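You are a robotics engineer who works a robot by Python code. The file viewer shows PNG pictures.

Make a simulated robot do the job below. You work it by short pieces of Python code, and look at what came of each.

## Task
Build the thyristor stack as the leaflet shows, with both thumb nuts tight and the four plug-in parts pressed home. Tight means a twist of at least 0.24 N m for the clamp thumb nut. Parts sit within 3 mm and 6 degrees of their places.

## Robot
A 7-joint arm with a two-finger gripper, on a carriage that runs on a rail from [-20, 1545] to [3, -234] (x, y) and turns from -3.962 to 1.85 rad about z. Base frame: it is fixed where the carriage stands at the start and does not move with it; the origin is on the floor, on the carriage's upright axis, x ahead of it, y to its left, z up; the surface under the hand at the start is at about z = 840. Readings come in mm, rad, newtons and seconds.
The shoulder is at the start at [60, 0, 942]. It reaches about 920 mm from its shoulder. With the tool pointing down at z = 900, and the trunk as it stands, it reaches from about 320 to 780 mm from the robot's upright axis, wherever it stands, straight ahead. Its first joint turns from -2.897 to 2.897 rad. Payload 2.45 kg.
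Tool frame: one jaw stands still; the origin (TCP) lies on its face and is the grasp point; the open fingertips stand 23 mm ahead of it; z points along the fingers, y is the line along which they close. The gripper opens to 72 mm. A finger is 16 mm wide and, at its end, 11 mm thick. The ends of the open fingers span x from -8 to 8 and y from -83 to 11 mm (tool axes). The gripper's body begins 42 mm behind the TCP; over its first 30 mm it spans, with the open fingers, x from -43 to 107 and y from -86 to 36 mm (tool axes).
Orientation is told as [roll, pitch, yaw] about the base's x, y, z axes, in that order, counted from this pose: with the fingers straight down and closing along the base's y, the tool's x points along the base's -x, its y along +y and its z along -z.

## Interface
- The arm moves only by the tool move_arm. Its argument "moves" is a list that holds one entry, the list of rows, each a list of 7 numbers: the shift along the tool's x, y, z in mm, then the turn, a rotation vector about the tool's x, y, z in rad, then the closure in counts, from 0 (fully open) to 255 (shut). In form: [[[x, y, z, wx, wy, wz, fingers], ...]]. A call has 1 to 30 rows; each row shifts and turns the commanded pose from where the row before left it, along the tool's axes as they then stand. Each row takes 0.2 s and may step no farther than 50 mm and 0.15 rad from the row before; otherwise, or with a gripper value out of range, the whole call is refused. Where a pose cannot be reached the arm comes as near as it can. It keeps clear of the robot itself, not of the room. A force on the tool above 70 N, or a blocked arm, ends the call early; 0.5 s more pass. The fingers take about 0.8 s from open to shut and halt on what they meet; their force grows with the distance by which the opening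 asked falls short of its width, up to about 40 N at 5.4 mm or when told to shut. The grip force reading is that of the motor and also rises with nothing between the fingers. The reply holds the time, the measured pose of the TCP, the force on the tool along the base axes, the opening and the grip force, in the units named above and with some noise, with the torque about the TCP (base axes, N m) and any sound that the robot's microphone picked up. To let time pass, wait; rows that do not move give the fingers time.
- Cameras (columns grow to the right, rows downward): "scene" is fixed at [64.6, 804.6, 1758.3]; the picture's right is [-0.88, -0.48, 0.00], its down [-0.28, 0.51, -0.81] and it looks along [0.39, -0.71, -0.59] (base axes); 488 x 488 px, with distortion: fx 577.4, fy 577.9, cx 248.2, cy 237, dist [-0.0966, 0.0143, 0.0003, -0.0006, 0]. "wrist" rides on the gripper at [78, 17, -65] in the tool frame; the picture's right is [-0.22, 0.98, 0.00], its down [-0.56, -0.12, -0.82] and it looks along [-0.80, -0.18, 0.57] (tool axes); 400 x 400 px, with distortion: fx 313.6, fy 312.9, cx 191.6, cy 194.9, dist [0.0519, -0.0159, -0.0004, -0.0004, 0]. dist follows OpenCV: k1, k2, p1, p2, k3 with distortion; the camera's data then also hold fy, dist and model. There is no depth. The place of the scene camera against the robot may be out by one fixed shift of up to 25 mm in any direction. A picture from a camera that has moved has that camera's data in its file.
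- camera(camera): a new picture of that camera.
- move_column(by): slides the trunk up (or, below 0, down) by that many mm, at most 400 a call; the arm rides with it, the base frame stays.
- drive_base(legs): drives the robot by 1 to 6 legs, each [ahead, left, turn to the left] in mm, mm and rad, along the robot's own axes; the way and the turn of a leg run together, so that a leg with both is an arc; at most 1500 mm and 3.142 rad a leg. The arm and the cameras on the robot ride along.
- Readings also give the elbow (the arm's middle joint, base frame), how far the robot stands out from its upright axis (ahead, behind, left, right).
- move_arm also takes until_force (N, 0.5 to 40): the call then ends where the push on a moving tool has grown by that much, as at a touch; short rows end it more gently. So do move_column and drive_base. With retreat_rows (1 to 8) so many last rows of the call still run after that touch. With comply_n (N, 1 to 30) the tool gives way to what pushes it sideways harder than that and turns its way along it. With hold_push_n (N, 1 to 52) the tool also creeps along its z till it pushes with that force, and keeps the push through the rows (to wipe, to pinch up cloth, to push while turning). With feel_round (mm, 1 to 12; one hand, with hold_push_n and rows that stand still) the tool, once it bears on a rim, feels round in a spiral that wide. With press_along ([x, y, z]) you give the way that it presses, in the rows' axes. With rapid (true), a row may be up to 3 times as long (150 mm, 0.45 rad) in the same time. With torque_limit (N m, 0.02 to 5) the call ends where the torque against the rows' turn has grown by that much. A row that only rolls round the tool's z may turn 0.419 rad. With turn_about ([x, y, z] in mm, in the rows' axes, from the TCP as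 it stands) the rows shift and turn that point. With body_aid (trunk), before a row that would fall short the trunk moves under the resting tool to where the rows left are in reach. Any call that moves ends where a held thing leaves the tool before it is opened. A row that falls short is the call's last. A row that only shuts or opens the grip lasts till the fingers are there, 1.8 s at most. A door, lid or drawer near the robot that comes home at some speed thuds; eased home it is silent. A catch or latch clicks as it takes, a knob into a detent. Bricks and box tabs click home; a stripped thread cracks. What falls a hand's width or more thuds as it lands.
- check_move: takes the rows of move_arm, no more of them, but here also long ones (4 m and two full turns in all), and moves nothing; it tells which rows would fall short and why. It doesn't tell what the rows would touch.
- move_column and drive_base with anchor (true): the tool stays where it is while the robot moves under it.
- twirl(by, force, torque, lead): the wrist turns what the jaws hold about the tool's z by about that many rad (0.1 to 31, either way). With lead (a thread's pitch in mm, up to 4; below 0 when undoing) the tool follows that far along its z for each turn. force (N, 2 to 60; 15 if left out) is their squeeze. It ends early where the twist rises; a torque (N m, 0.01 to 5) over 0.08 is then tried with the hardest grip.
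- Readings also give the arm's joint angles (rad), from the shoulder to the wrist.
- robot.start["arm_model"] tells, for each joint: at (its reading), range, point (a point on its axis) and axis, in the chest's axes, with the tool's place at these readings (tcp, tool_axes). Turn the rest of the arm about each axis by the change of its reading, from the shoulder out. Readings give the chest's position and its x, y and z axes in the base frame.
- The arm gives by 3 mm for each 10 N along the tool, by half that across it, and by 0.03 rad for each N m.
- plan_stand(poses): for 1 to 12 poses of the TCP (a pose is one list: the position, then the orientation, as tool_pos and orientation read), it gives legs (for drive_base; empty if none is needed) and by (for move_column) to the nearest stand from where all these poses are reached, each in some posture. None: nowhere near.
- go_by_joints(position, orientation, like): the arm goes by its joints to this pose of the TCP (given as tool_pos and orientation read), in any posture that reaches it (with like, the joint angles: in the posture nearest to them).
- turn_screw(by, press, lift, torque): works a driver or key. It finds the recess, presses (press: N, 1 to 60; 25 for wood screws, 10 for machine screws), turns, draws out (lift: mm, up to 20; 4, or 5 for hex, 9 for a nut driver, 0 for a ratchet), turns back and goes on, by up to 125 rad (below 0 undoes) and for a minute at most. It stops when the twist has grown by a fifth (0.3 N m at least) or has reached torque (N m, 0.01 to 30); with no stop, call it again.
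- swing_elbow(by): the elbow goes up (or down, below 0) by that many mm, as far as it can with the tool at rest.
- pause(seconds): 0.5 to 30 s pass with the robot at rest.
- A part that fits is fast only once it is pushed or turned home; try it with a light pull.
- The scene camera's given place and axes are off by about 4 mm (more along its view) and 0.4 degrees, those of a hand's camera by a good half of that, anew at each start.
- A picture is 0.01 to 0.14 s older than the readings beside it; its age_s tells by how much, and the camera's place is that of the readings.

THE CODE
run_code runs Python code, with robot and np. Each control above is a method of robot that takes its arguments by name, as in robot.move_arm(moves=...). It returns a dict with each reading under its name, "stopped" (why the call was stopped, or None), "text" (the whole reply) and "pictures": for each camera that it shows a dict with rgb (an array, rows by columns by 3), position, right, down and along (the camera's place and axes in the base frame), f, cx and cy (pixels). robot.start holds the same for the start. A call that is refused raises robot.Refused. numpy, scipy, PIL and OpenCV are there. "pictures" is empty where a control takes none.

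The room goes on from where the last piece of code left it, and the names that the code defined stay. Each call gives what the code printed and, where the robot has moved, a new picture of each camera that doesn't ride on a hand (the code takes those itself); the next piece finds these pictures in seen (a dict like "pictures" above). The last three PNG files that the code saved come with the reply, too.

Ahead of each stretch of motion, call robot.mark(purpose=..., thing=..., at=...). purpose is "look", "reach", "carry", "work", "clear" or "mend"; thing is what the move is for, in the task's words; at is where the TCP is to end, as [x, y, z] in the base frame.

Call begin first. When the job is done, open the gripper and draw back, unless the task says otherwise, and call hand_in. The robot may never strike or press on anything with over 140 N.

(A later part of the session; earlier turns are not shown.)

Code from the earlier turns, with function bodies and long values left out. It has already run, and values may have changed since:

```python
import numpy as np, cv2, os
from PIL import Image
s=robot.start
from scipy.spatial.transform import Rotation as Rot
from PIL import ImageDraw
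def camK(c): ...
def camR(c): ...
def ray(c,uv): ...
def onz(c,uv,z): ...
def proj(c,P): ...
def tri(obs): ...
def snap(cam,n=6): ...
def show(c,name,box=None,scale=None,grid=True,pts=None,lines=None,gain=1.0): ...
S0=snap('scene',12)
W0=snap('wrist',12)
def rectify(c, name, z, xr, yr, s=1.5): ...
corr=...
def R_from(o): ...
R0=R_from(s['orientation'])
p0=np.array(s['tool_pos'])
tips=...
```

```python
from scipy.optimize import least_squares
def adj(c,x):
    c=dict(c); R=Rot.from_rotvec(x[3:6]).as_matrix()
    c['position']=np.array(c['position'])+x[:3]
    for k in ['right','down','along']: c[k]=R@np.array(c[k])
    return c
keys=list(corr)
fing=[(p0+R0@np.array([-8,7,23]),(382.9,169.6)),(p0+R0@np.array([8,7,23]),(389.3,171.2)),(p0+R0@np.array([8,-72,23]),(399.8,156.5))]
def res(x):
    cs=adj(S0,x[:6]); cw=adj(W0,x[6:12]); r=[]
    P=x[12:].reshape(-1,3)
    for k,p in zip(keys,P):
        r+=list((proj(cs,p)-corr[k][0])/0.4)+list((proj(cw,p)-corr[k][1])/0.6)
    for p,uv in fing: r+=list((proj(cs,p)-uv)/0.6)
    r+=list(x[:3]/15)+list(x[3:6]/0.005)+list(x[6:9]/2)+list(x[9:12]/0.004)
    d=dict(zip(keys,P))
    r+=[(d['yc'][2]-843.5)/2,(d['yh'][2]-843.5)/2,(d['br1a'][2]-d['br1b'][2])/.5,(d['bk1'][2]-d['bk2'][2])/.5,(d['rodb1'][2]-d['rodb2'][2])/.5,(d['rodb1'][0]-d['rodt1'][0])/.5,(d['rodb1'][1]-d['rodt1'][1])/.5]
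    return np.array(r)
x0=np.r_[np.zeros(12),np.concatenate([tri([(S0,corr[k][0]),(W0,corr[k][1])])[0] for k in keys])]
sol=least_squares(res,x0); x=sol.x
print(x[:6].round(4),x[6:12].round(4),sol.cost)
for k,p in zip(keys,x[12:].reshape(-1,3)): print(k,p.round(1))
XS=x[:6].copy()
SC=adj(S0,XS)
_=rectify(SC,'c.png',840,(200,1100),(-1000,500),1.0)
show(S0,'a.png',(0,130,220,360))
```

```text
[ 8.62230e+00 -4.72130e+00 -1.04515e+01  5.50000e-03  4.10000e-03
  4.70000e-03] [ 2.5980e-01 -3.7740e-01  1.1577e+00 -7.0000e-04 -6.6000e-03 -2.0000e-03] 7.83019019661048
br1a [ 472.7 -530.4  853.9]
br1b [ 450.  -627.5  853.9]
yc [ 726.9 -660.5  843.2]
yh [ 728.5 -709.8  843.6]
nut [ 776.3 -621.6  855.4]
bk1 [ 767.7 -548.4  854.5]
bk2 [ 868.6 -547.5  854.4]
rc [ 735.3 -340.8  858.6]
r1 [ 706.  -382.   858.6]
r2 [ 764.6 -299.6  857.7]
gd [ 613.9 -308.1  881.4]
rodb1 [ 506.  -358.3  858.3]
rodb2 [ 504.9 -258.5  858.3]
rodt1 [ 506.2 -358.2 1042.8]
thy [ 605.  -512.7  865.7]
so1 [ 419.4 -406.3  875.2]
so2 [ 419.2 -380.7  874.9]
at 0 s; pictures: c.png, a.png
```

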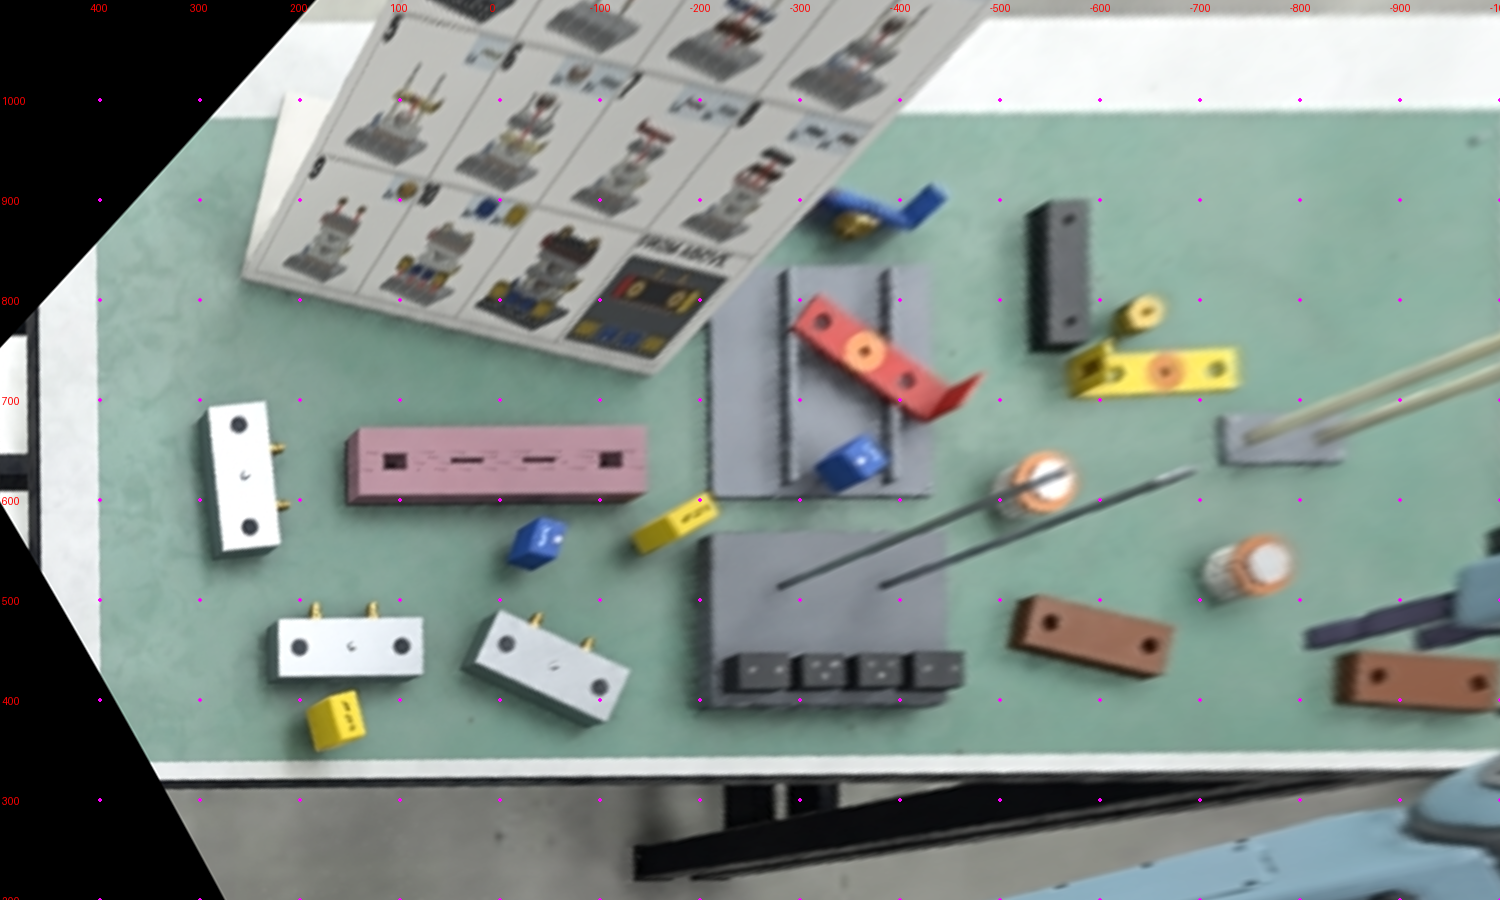

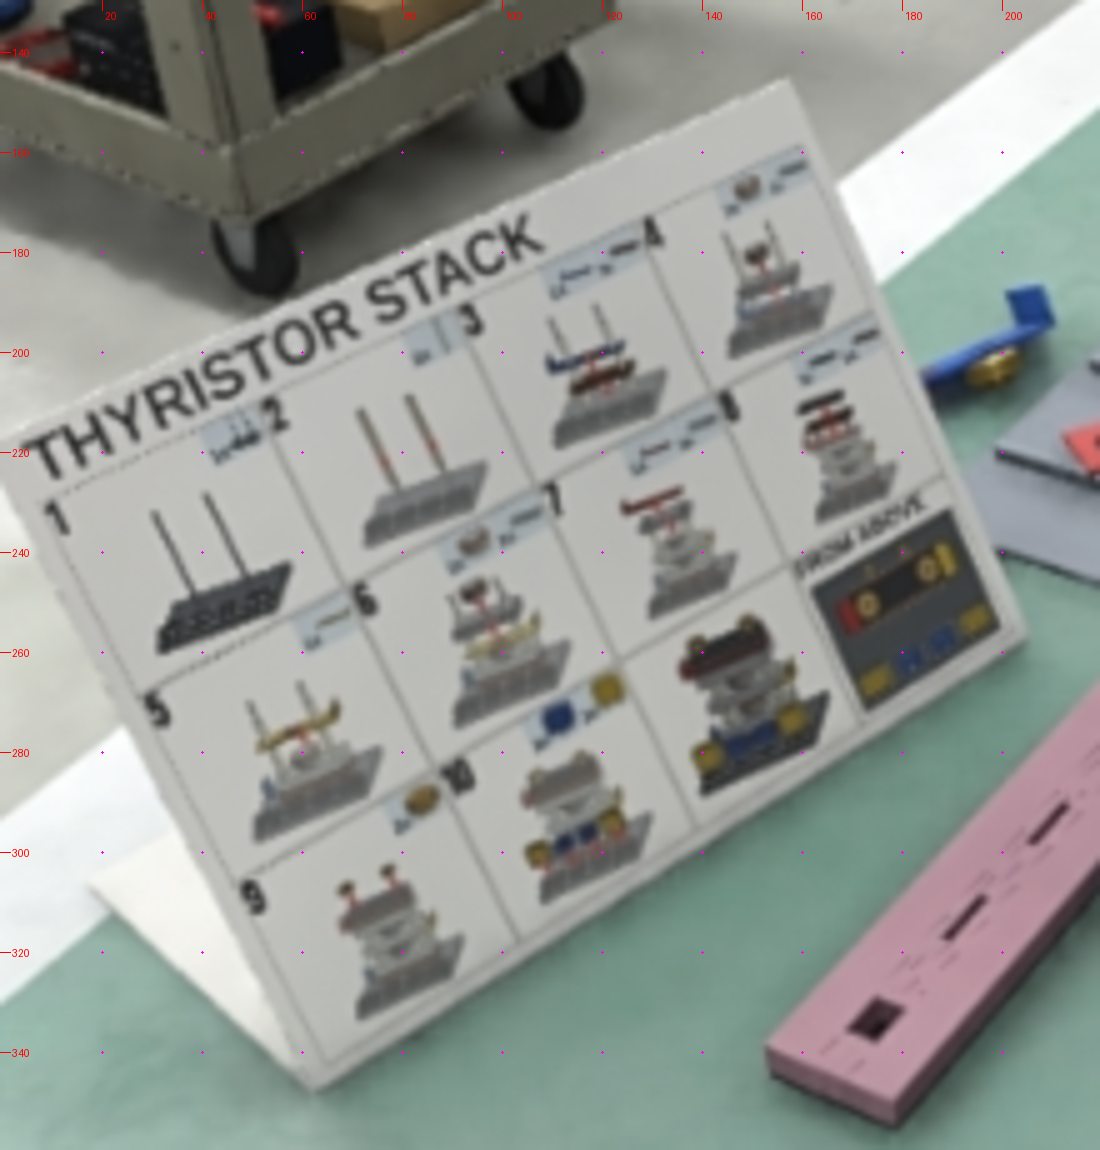

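```python
BL=onz(SC,(62.8,347.5),840); BR=onz(SC,(205,257.5),840)
eu=(BR-BL); LW=np.linalg.norm(eu); eu/=LW
back=np.cross([0,0,1],eu)
def f(x):
    ev=back*np.sin(x[0])+np.array([0,0,1])*np.cos(x[0])
    return np.r_[proj(SC,BR+ev*x[1])-(157.5,145.5),(proj(SC,BL+ev*x[1])-(-3,217))*.3]
so=least_squares(f,[0.4,300]); print(BL,BR,LW,so.x,so.fun)
ev=back*np.sin(so.x[0])+np.array([0,0,1])*np.cos(so.x[0]); LH=so.x[1]
nL=np.cross(eu,ev); LC=BL+eu*LW/2+ev*LH/2
print('centre',LC,'normal',nL,'top',BL+ev*LH,BR+ev*LH)
def leafrect(c,name,box=(0,1,0,1),s=3.2):
    us=np.arange(box[0]*LW,box[1]*LW,1/s); vs=np.arange(box[3]*LH,box[2]*LH,-1/s)
    V,U=np.meshgrid(vs,us,indexing='ij')
    P=BL+U.ravel()[:,None]*eu+V.ravel()[:,None]*ev
    uv=proj(c,P).reshape(U.shape+(2,)).astype(np.float32)
    im=cv2.remap(c['rgb'],uv[...,0],uv[...,1],cv2.INTER_LANCZOS4)
    if name: Image.fromarray(im).save(name)
    return im
_=leafrect(SC,'a.png')
# nominal hand-eye
Rc=R0.T@camR(W0); tc=R0.T@(W0['position']-p0)
print(Rc.round(4),tc)
# arm model
AM=s['arm_model']; 
def fk(q,chest=np.array([1,-0.4,941.5]),head=0.0,allp=False):
    T=np.eye(4); pts=[]
    for i in range(7):
        a=np.array(AM['axis'][i]);a=a/np.linalg.norm(a);p=np.array(AM['point'][i])
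        pts.append((T@np.r_[p,1])[:3])
        M=np.eye(4);M[:3,:3]=Rot.from_rotvec(a*(q[i]-AM['at'][i])).as_matrix();M[:3,3]=p-M[:3,:3]@p
        T=T@M
    Rz=Rot.from_euler('z',head).as_matrix()
    p=Rz@(T@np.r_[AM['tcp'],1])[:3]+chest; R=Rz@T[:3,:3]@np.array(AM['tool_axes']).T
    if allp: return p,R,np.array(pts)@Rz.T+chest
    return p,R
print(fk(np.zeros(7),allp=True))
```

```text
[823.25632324 257.64998165 840.        ] [ 723.78903623 -150.90900538  840.        ] 420.49279074627356 [  0.51405579 303.33816277] [-0.01730714 -0.10903403 -0.00733211  0.33534037]
centre [845.98377014  35.7291969  972.06697342] normal [-0.84604484  0.20597708  0.49171289] top [ 968.17850405  222.36739918 1104.13394685] [ 868.71121704 -186.19158785 1104.13394685]
[[-2.185e-01 -5.594e-01 -7.996e-01]
 [ 9.758e-01 -1.255e-01 -1.789e-01]
 [-3.000e-04 -8.193e-01  5.733e-01]] [ 78.66446069  19.56441161 -64.40183556]
(array([ 6.09728412e+01, -4.23195158e-01,  1.85303425e+03]), array([[ 1.00000007e+00, -3.97183116e-05,  9.51267852e-05],
       [ 3.97939533e-05,  1.00000002e+00,  4.58419074e-05],
       [-9.51286075e-05, -4.58381256e-05,  1.00000009e+00]]), array([[ 6.10000000e+01, -4.00000000e-01,  7.73100000e+02],
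       [ 6.10000000e+01, -4.00000000e-01,  9.41500000e+02],
       [ 6.09561920e+01, -4.35183440e-01,  1.06327425e+03],
       [ 9.92912944e+01, -3.58605670e-01,  1.34734634e+03],
       [ 6.09895785e+01, -4.16590758e-01,  1.45102679e+03],
       [ 6.09924924e+01, -4.28536389e-01,  1.67143423e+03],
       [ 6.10175859e+01, -4.50628917e-01,  1.74143422e+03]]))
at 0 s; pictures: a.png
```

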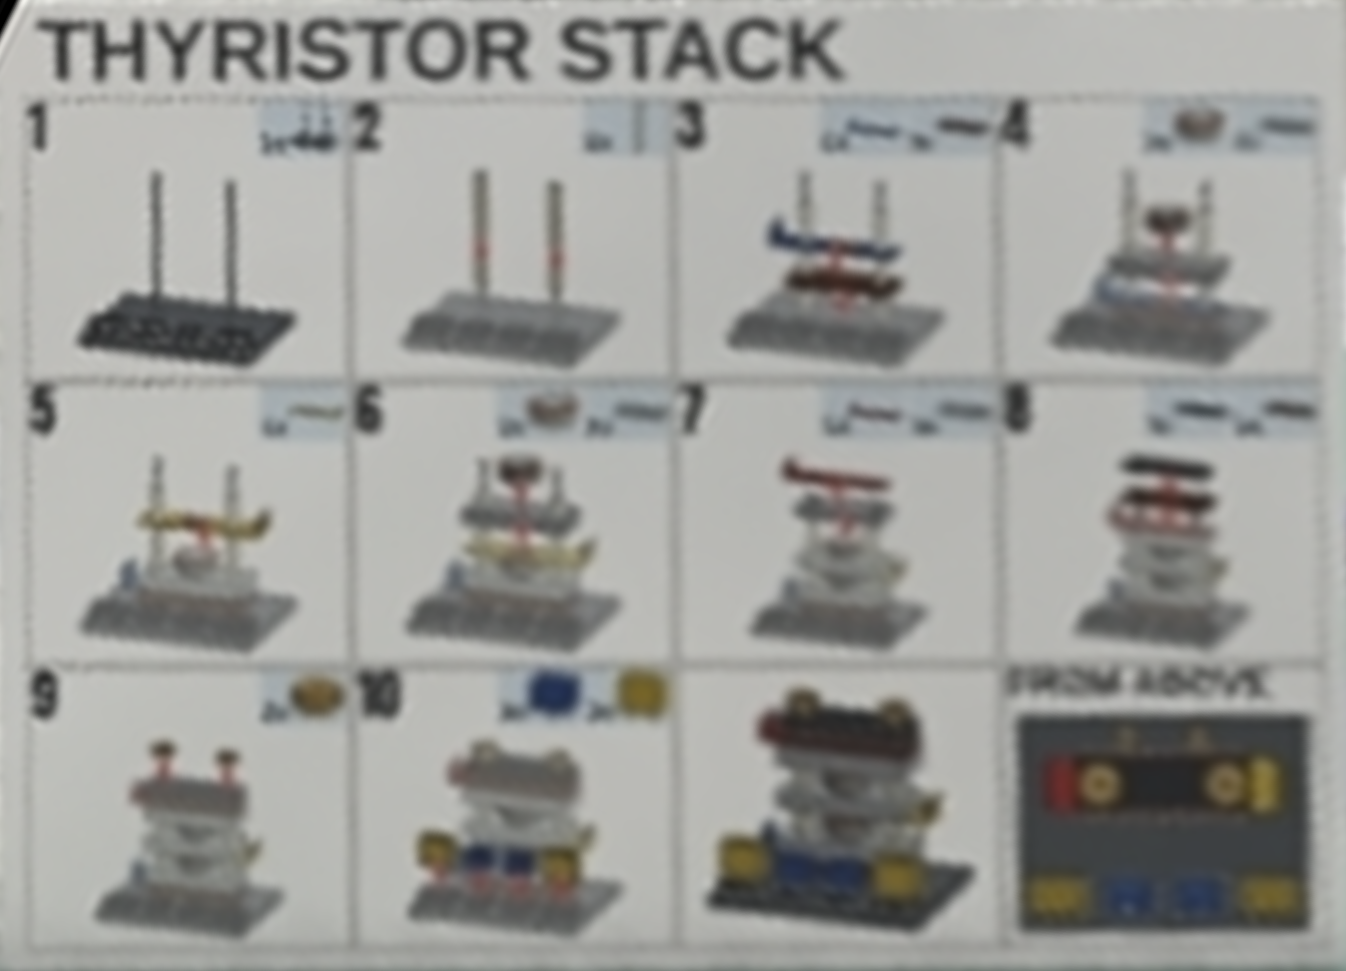

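```python
ps=[robot.camera(camera='wrist') for i in range(10)]
print(ps[0].keys())
print(np.array([p['pictures']['wrist']['position'] for p in ps]))
print(np.array([p['pictures']['wrist']['along'] for p in ps]))
r=robot.check_move(moves=[[[0,0,-10,0,0,0,0]]]); print(r)
WC=adj(W0,x[6:12])
print(tri([(SC,(320.8,162)),(WC,(40,192.5))]), tri([(SC,(324.3,120.6)),(WC,(11.5,275.3))]))
print(onz(SC,(329.2,153.2),843), onz(SC,(320.8,162),843))
show(S0,'a.png',(300,100,350,175))
show(W0,'b.png',(0,170,100,300))
show(W0,'c.png',(240,195,345,255))
```

```text
dict_keys(['stopped', 'text', 'taken', 'pictures'])
[[ 284.6 -391.5 1155.7]
 [ 284.6 -391.5 1155.7]
 [ 284.6 -391.5 1155.7]
 [ 284.6 -391.5 1155.7]
 [ 284.6 -391.5 1155.7]
 [ 284.6 -391.5 1155.7]
 [ 284.6 -391.5 1155.7]
 [ 284.6 -391.5 1155.7]
 [ 284.6 -391.5 1155.7]
 [ 284.6 -391.5 1155.7]]
[[ 0.799  -0.1783 -0.5743]
 [ 0.799  -0.1783 -0.5743]
 [ 0.799  -0.1783 -0.5743]
 [ 0.799  -0.1783 -0.5743]
 [ 0.799  -0.1783 -0.5743]
 [ 0.799  -0.1783 -0.5743]
 [ 0.799  -0.1783 -0.5743]
 [ 0.799  -0.1783 -0.5743]
 [ 0.799  -0.1783 -0.5743]
 [ 0.799  -0.1783 -0.5743]]
{'stopped': None, 'text': 'every row is in reach', 'every row is in reach': '', 'pictures': {}}
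(array([ 658.23111359, -739.67518111,  847.20032381]), [array([0. , 0.2]), array([-0.1,  0.3])]) (array([ 658.10684648, -739.90951879,  991.90005601]), [array([-0. ,  0.1]), array([-0.2,  0.2])])
[ 660.80347955 -817.17620756  843.        ] [ 661.50667917 -747.91908361  843.        ]
at 0 s; pictures: scene, a.png, b.png, c.png
```

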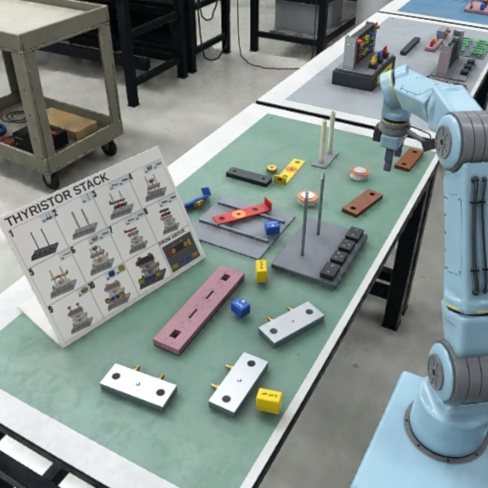

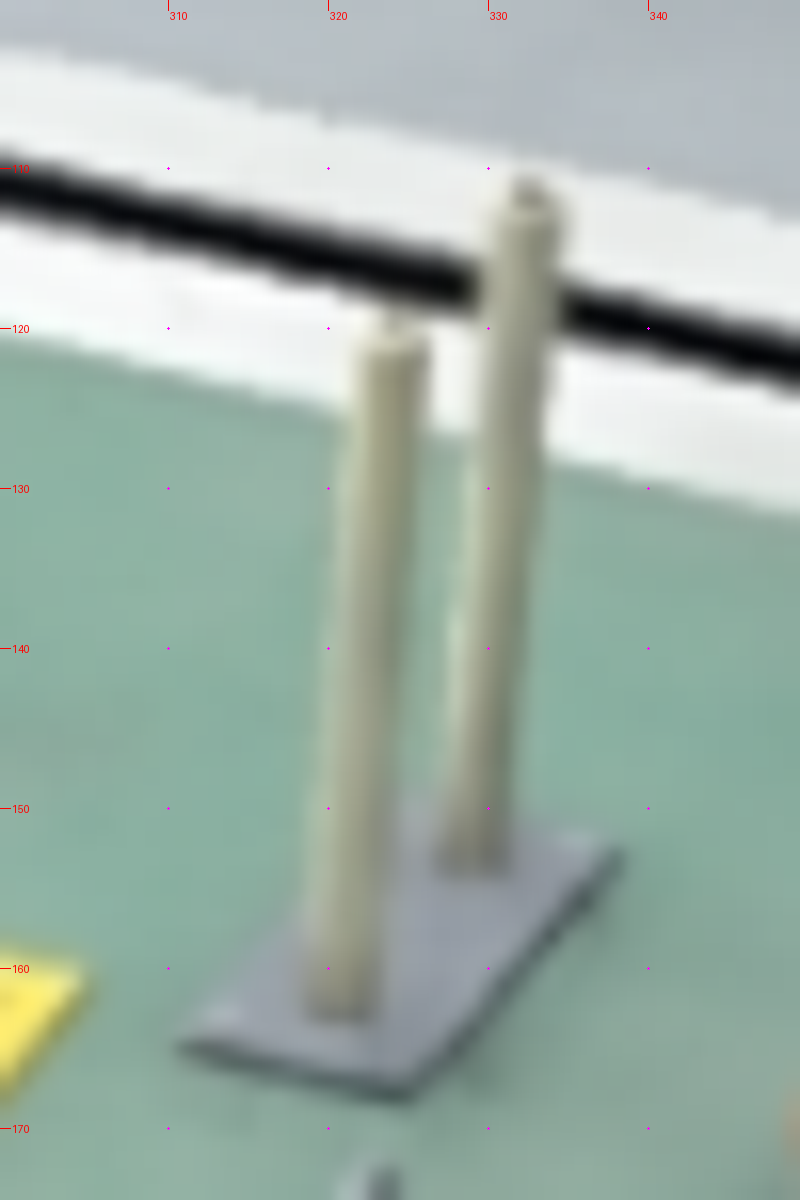

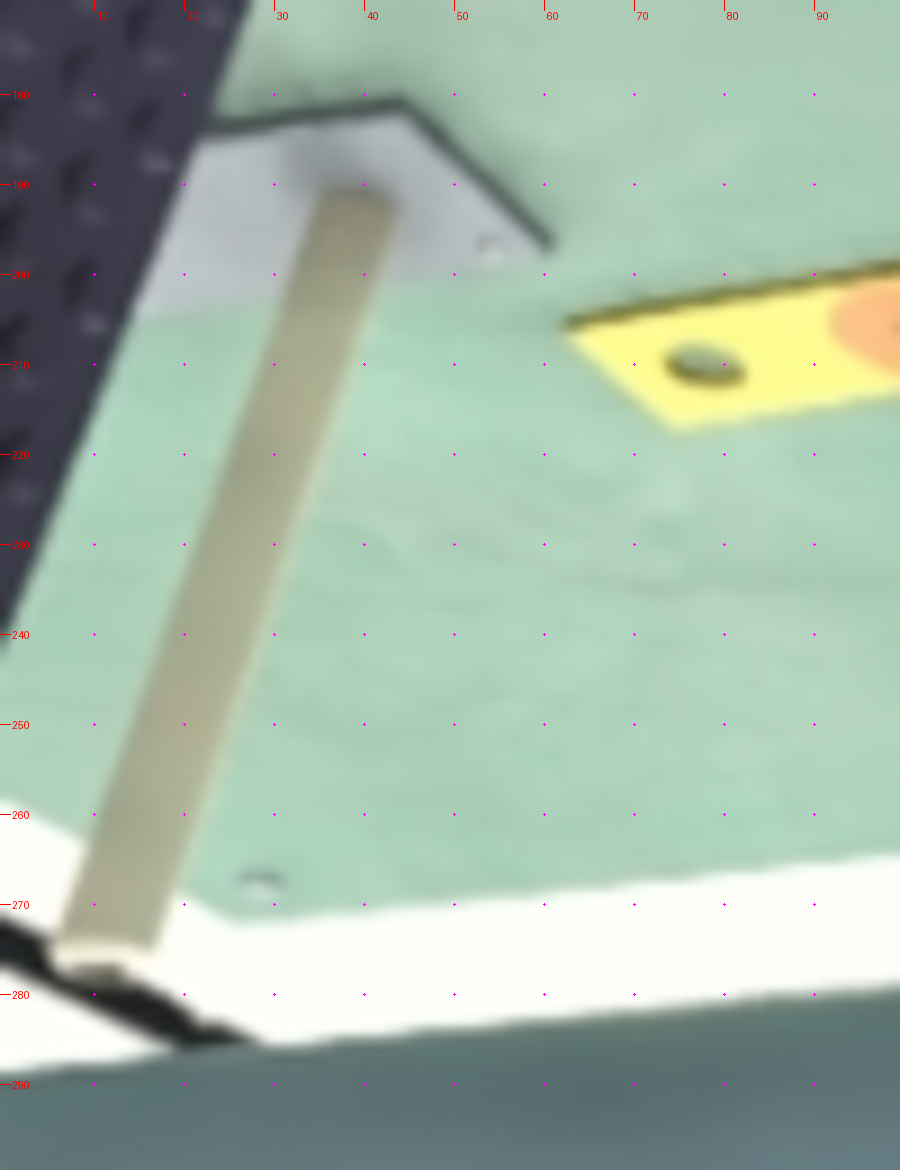

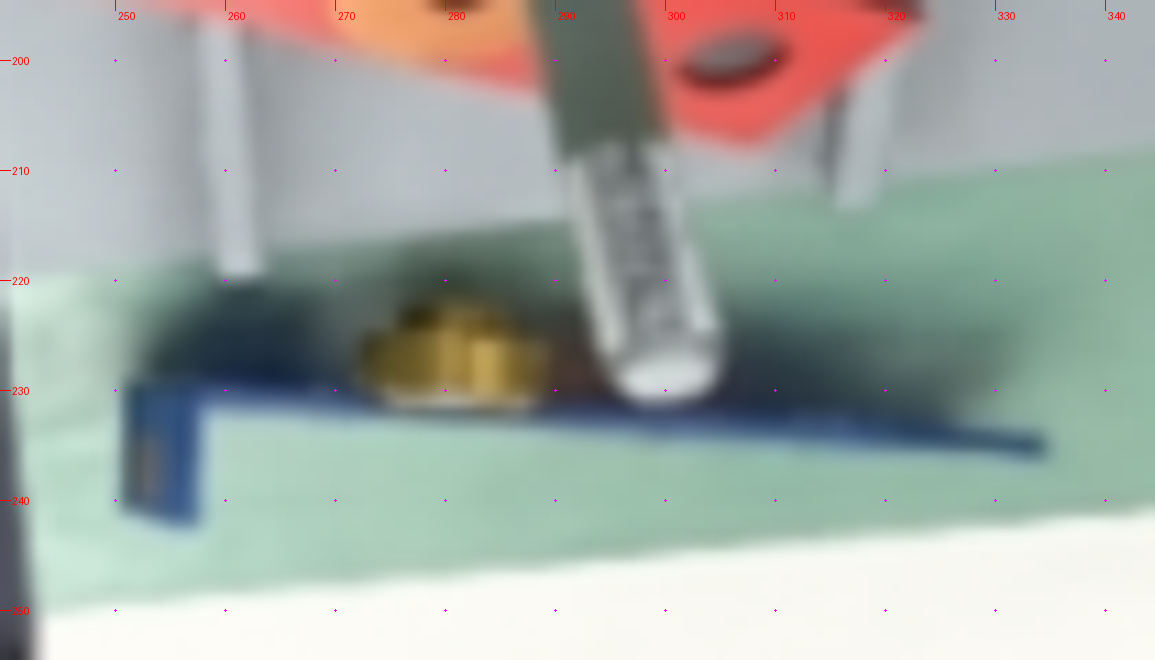

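```python
for z in range(150,600,50): print(z,proj(SC,[0,0,z]).round(0), onz(SC,(404,372),z).round(0))
print('leg foot',onz(SC,(384,327),0),onz(SC,(397,331),0),onz(SC,(408,313),0))
print(robot.plan_stand(poses=[[420,-900,870,0,0,0]])['text'])
print(robot.plan_stand(poses=[[727,-660,865,0,0,0]])['text'])
print(robot.plan_stand(poses=[[658,-740,980,0,0,0]])['text'])
def tl(v,p=p0,R=R0): return p+np.array(v,float)@R.T
def boxlines(c,lo,hi,p=p0,R=R0):
    L=[]
    import itertools
    C=list(itertools.product(*zip(lo,hi)))
    for i,a in enumerate(C):
        for b in C[i+1:]:
            if sum(u!=v for u,v in zip(a,b))==1: L.append(proj(c,tl([a,b],p,R)))
    return L
def circ(c,cen,r,n=(0,0,1),k=40):
    n=np.array(n,float);a=np.cross(n,[1,0.1,0.2]);a/=np.linalg.norm(a);b=np.cross(n,a)
    t=np.linspace(0,2*np.pi,k)[:,None]
    return proj(c,np.array(cen)+r*(np.cos(t)*a+np.sin(t)*b))
L=boxlines(SC,(-18,-60,-72),(18,36,-42))+[circ(SC,tl([0,0,-85]),36),circ(SC,tl([0,0,-111]),33)]+boxlines(SC,(-43,-15,-100),(-30,15,-65))
show(S0,'a.png',(365,60,445,180),lines=L,pts=proj(SC,tl([[78,17,-65],[0,0,-181.6]])),scale=10)
show(S0,'b.png',(365,60,445,180),scale=10,gain=1.5)
show(S0,'c.png',(340,260,488,488),scale=5,gain=1.5)
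```

```text
150 [416. 571.] [ 242. -660.  150.]
200 [420. 563.] [ 237. -614.  200.]
250 [424. 555.] [ 231. -568.  250.]
300 [428. 546.] [ 226. -523.  300.]
350 [432. 536.] [ 221. -477.  350.]
400 [436. 527.] [ 215. -431.  400.]
450 [441. 516.] [ 210. -386.  450.]
500 [445. 506.] [ 205. -340.  500.]
550 [450. 494.] [ 200. -294.  550.]
leg foot [ 4.06912329e+02 -9.96731748e+02  2.27373675e-13] [  350.61135989 -1000.37391816     0.        ] [  341.11195752 -1129.62824175     0.        ]
legs: None
by: None
legs: None
by: None
legs: None
by: None
at 0 s; pictures: scene, a.png, b.png, c.png
```

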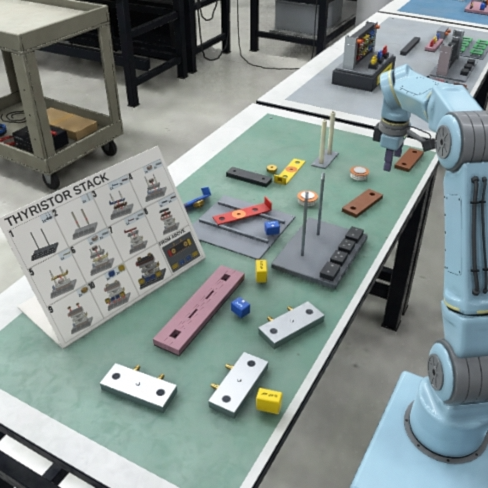

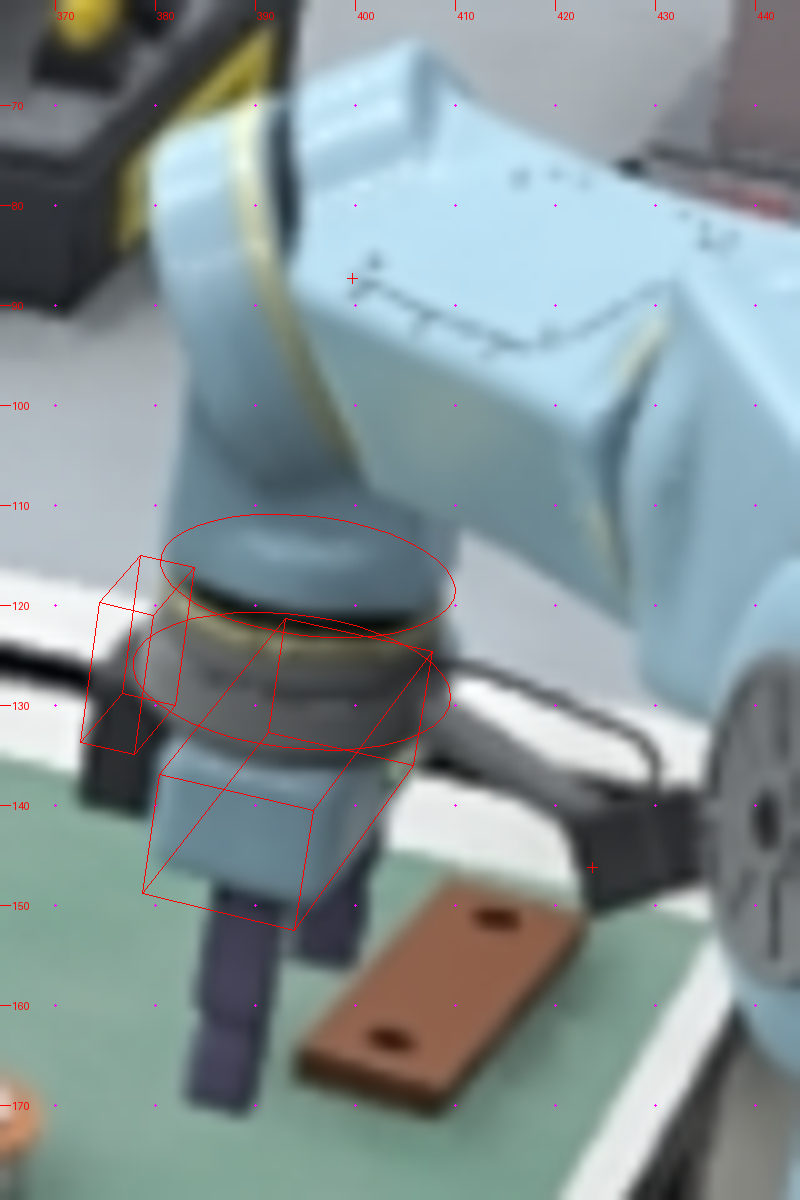

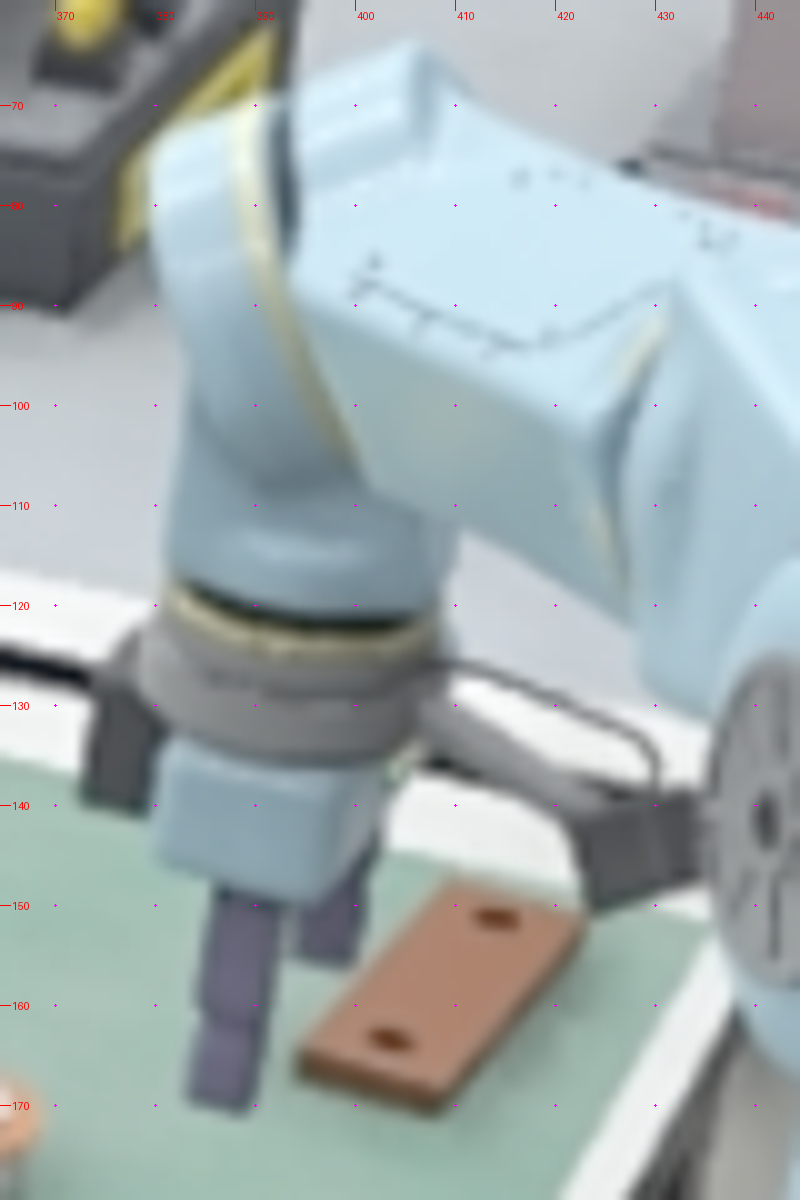

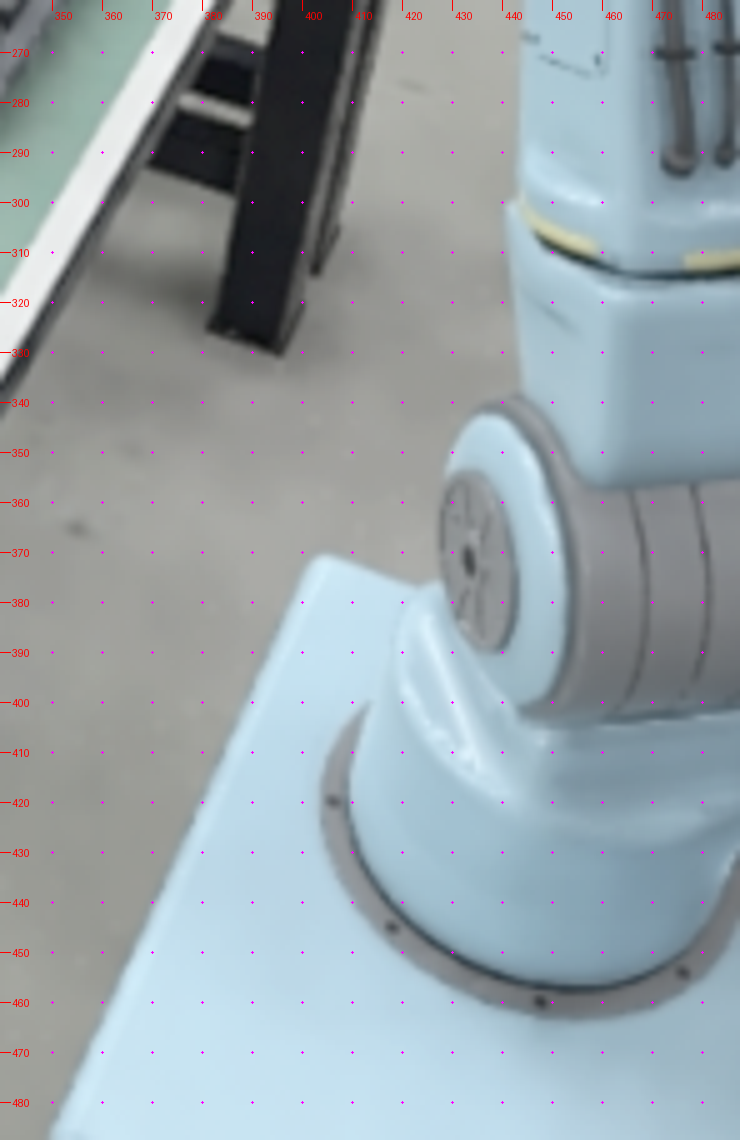

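```python
from scipy.spatial.transform import Slerp
np.set_printoptions(suppress=True,precision=3,linewidth=150)
ST={'r':s,'g':0}
VIEWS={'W0':dict(W0,p=p0,R=R0)}
def upd(r,verbose=True):
    ST['r']=r
    if verbose:
        print('t',r.get('time'),'pos',r['tool_pos'],'ori',r['orientation'],'F',r['contact_force'],'T',r['torque'],'open',r['opening'],'gf',r['grasp_force'],'stop',r['stopped'])
        print('   q',r['joint angles'],'elbow',r['elbow'])
        known={'time','tool_pos','orientation','contact_force','torque','opening','grasp_force','joint angles','elbow','trunk travel left (down, up)','robot x, y, heading','stands out','chest position','chest axes','stopped','text','pictures'}
        ex={k:v for k,v in r.items() if k not in known}
        if ex: print('   extra',ex)
    return r
def pose():
    r=ST['r']; return np.array(r['tool_pos'],float),R_from(r['orientation'])
def RT(az,tilt=0.,roll=0.):
    return (Rot.from_euler('z',az,degrees=True)*Rot.from_euler('y',-tilt,degrees=True)*Rot.from_euler('x',roll,degrees=True)).as_matrix()@np.diag([-1.,1,-1])
def view(name,n=6):
    c=snap('wrist',n); p,R=pose(); c['p']=p;c['R']=R; VIEWS[name]=c
    print('  he',(R.T@(c['position']-p)).round(2),Rot.from_matrix(Rc.T@R.T@camR(c)).as_rotvec().round(4))
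    return c
robot.mark(purpose='reach',thing='insulating sleeve',at=[366,-645,1091])
r=upd(robot.drive_base(legs=[[3,-234,0]])); print(r['robot x, y, heading'])
r=upd(robot.drive_base(legs=[[0,0,-0.5]],anchor=True)); print(r['robot x, y, heading'])
r=upd(robot.move_column(by=165,anchor=True)); print(r['text'])
W1=view('W1'); show(W1,'a.png')
```

```text
t 1.9 pos [366.4, -639.5, 1090.3] ori [0.001, 0.001, 0.002] F [0.1, 0.9, -1.1] T [0.0, -0.03, -0.03] open 71.9 gf 0.0 stop None
   q [0.96, 0.377, 0.037, 1.412, -0.496, 1.614, -1.405] elbow [168.9, -377.9, 1305.6]
[1.4, -230.6, -0.002]
t 6.3 pos [364.7, -639.0, 1090.3] ori [-0.002, -0.002, -0.006] F [-0.2, 0.6, 0.8] T [-0.02, 0.02, 0.01] open 71.9 gf 0.0 stop None
   q [0.559, 0.335, 0.236, 1.489, -0.546, 1.58, -1.281] elbow [143.4, -401.2, 1312.5]
[3.9, -227.8, -0.504]
t 9.4 pos [365.0, -639.2, 1089.9] ori [-0.002, -0.002, -0.006] F [0.4, -0.3, 0.2] T [-0.02, 0.02, -0.01] open 71.9 gf 0.0 stop None
   q [0.55, 0.475, 0.22, 1.796, -0.407, 1.03, -1.042] elbow [172.8, -445.0, 1446.0]
time: 9.4
tool_pos: [365.0, -639.2, 1089.9]
orientation: [-0.002, -0.002, -0.006]
contact_force: [0.4, -0.3, 0.2]
torque: [-0.02, 0.02, -0.01]
opening: 71.9
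grasp_force: 0.0
joint angles: [0.55, 0.475, 0.22, 1.796, -0.407, 1.03, -1.042]
elbow: [172.8, -445.0, 1446.0]
trunk travel left (down, up): [-590.0, 0.0]
robot x, y, heading: [3.9, -227.8, -0.504]
stands out: [576.0, 1079.0, 1790.0, 266.0]
chest position: [2.4, -230.1, 1103.7]
chest axes: [[0.8778, -0.4791, 0.0], [0.4791, 0.8778, 0.0], [0.0, 0.0, 1.0]]
  he [ 76.78  17.51 -64.99] [-0.     0.001 -0.001]
at 9 s; pictures: scene, a.png
```

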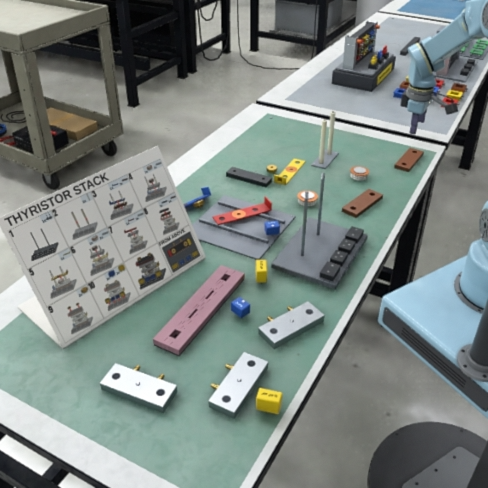

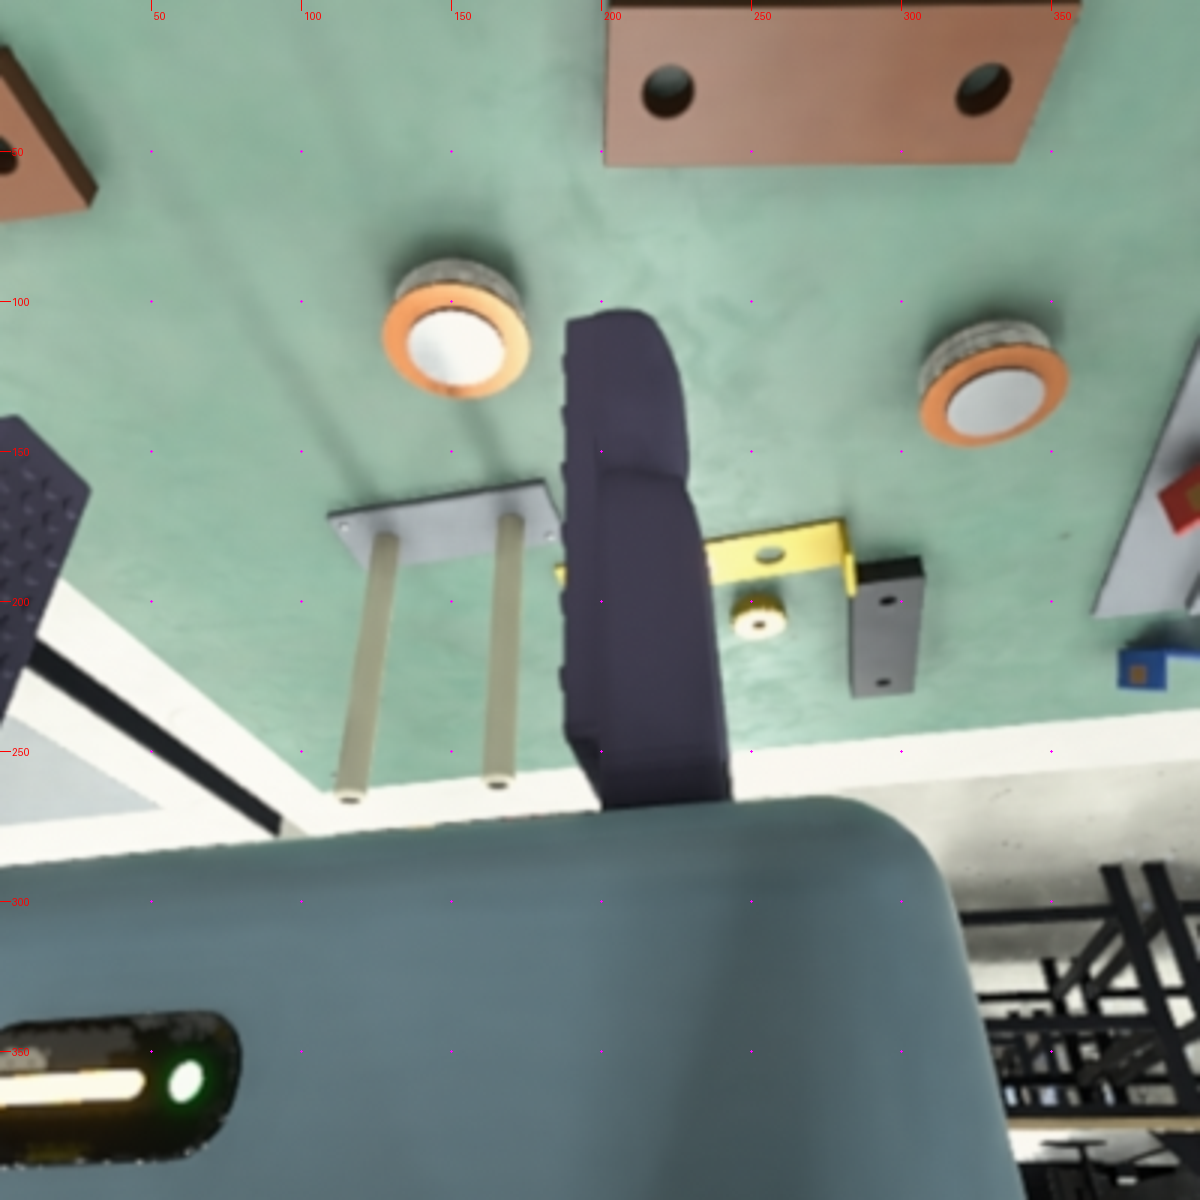

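```python
from scipy.ndimage import map_coordinates, gaussian_filter
def samp(c,uv):
    im=c['rgb'].astype(float); uv=np.asarray(uv,float)
    return np.stack([map_coordinates(im[...,k],[uv[...,1],uv[...,0]],order=3,mode='nearest') for k in range(3)],-1)
def hole(c,uv,a,b=None,ang=0,n=36,it=2,w=2.5,ret=False):
    # ellipse edge fit by strongest colour gradient near the guessed ellipse
    if b is None: b=a
    cen=np.array(uv,float); ang=np.radians(ang)
    for k in range(it):
        t=np.linspace(0,2*np.pi,n,endpoint=False)
        Rm=np.array([[np.cos(ang),-np.sin(ang)],[np.sin(ang),np.cos(ang)]])
        E=np.c_[a*np.cos(t),b*np.sin(t)]@Rm.T+cen
        N=np.c_[np.cos(t)/a,np.sin(t)/b]@Rm.T; N/=np.linalg.norm(N,axis=1,keepdims=True)
        ww=min(w,0.9*min(a,b)) 
        ss=np.arange(-ww,w+.01,0.1)
        S=samp(c,E[:,None]+ss[None,:,None]*N[:,None])
        G=np.linalg.norm(np.gradient(S,axis=1),axis=2); G=gaussian_filter(G,(0,3))
        pts=E+ss[G.argmax(1)][:,None]*N
        def f(x):
            R2=np.array([[np.cos(x[4]),-np.sin(x[4])],[np.sin(x[4]),np.cos(x[4])]])
            q=(pts-x[:2])@R2; rr=np.hypot(q[:,0]/x[2],q[:,1]/x[3]); return (rr-1)/rr*np.linalg.norm(q,axis=1)
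        so=least_squares(f,[*cen,a*1.001,b,ang],loss='soft_l1',f_scale=0.2)
        cen=so.x[:2];a,b,ang=so.x[2:]
    if ret: return cen,pts,so.x
    return cen
def hole3(c,P,r,nrm=(0,0,1),uv=None,w=2.5,ret=False):
    e=circ(c,P,r,nrm,24).astype(np.float32); (cx,cy),(A,B),an=cv2.fitEllipse(e)
    off=proj(c,P)-np.array([cx,cy])
    cen,pts,xx=hole(c,(cx,cy) if uv is None else uv,A/2,B/2,an,w=w,ret=True)
    if ret: return cen+off,pts,max(xx[2:4])/max(A,B)*2*r
    return cen+off
def edgeline(c,a,b,w=2.5,n=30,sign=0):
    a=np.array(a,float);b=np.array(b,float); d=(b-a)/np.linalg.norm(b-a); N=np.array([-d[1],d[0]])
    E=a+np.linspace(0,1,n)[:,None]*(b-a); ss=np.arange(-w,w+.01,0.1)
    S=samp(c,E[:,None]+ss[None,:,None]*N)
    if sign==0: G=np.linalg.norm(np.gradient(S,axis=1),axis=2)
    else: G=sign*np.gradient(S.mean(2),axis=1)
    G=gaussian_filter(G,(0,3))
    return E+ss[G.argmax(1)][:,None]*N
VIEWS['S0']=S0
PTS={k:p for k,p in zip(keys,x[12:].reshape(-1,3))}
OBS=[]
def add(vn,k,uv,r=None,sig=None,w=2.5):
    c=VIEWS[vn]
    if r is not None:
        P=PTS.get(k)
        if P is None: P=onz(c,uv,855)
        u2,pts,rr=hole3(c,P,r,uv=uv,ret=True,w=w)
        print(vn,k,np.round(u2,2),'d',np.round(u2-uv,1),'r',round(rr,2)); uv=u2
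    OBS[:]=[o for o in OBS if not(o[0]==vn and o[1]==k)]
    OBS.append((vn,k,np.array(uv,float),sig or (0.25 if r else 0.5)))
rad={'br1a':8,'br1b':8,'yh':8,'r1':8,'r2':8,'thy':17,'rc':3.5,'bk1':4.5,'bk2':4.5,'nut':3.5,'yc':3.5}
for k,(a,b) in corr.items():
    add('S0',k,a,rad.get(k) if rad.get(k,0)>=8 and k!='thy' else None); add('W0',k,b,rad.get(k))
PTS['thy2']=onz(SC,(359.3,169.5),866); PTS['yh2']=np.array([725,-610,843.5])
add('W1','br1a',(327.5,29.5),8);add('W1','br1b',(222,29.7),8);add('W1','thy',(331.6,133.6),17);add('W1','thy2',(151.7,115),17)
add('W1','nut',(252.6,207.5),3.5);add('W1','bk1',(295.3,199.6),4.5);add('W1','bk2',(293.8,227),4.5);add('W1','yh2',(256,184),8);add('W0','yh2',(127,202),8)
add('S0','thy2',(359.3,169.5),17)
show(W1,'a.png',(100,150,200,280))
```

```text
S0 br1a [352.63 207.61] d [0.3 0.3] r 7.92
W0 br1a [105.67  79.14] d [-0.   0.1] r 8.15
S0 br1b [371.75 193.67] d [0.3 0.2] r 7.5
W0 br1b [12.72 77.59] d [-0.1  0.1] r 8.18
W0 yc [101.91 206.55] d [-0.2  0.1] r 4.52
S0 yh [297.02 161.68] d [ 0. -0.] r 7.93
W0 yh [ 77.89 210.38] d [-0.1  0.4] r 7.76
W0 nut [131.36 222.89] d [-0.   0.2] r 3.7
W0 bk1 [166.68 215.82] d [-0.  0.] r 4.15
W0 bk2 [180.42 239.4 ] d [ 0.1 -0. ] r 4.47
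W0 rc [281.53 193.89] d [0.3 0.3] r 4.77
S0 r1 [254.7  208.79] d [ 0.1 -0. ] r 7.84
W0 r1 [255.41 186.94] d [0.4 0.5] r 8.21
S0 r2 [221.97 219.92] d [0.7 1.9] r 10.96
W0 r2 [306.24 200.14] d [0.2 0.6] r 8.02
W0 thy [157.79 162.37] d [-0.   0.4] r 18.94
W1 br1a [327.23  29.6 ] d [-0.3  0.1] r 8.15
W1 br1b [222.24  30.28] d [0.2 0.6] r 8.36
W1 thy [331.26 134.26] d [-0.3  0.7] r 18.8
W1 thy2 [151.49 116.16] d [-0.2  1.2] r 18.77
W1 nut [252.6  207.82] d [0.  0.3] r 3.44
W1 bk1 [295.58 199.79] d [0.3 0.2] r 4.58
W1 bk2 [293.95 227.07] d [0.1 0.1] r 4.53
W1 yh2 [256.26 184.78] d [0.3 0.8] r 8.18
W0 yh2 [127.04 202.38] d [0.  0.4] r 7.88
S0 thy2 [359.42 169.45] d [ 0.1 -0. ] r 18.69
at 9 s; pictures: a.png
```

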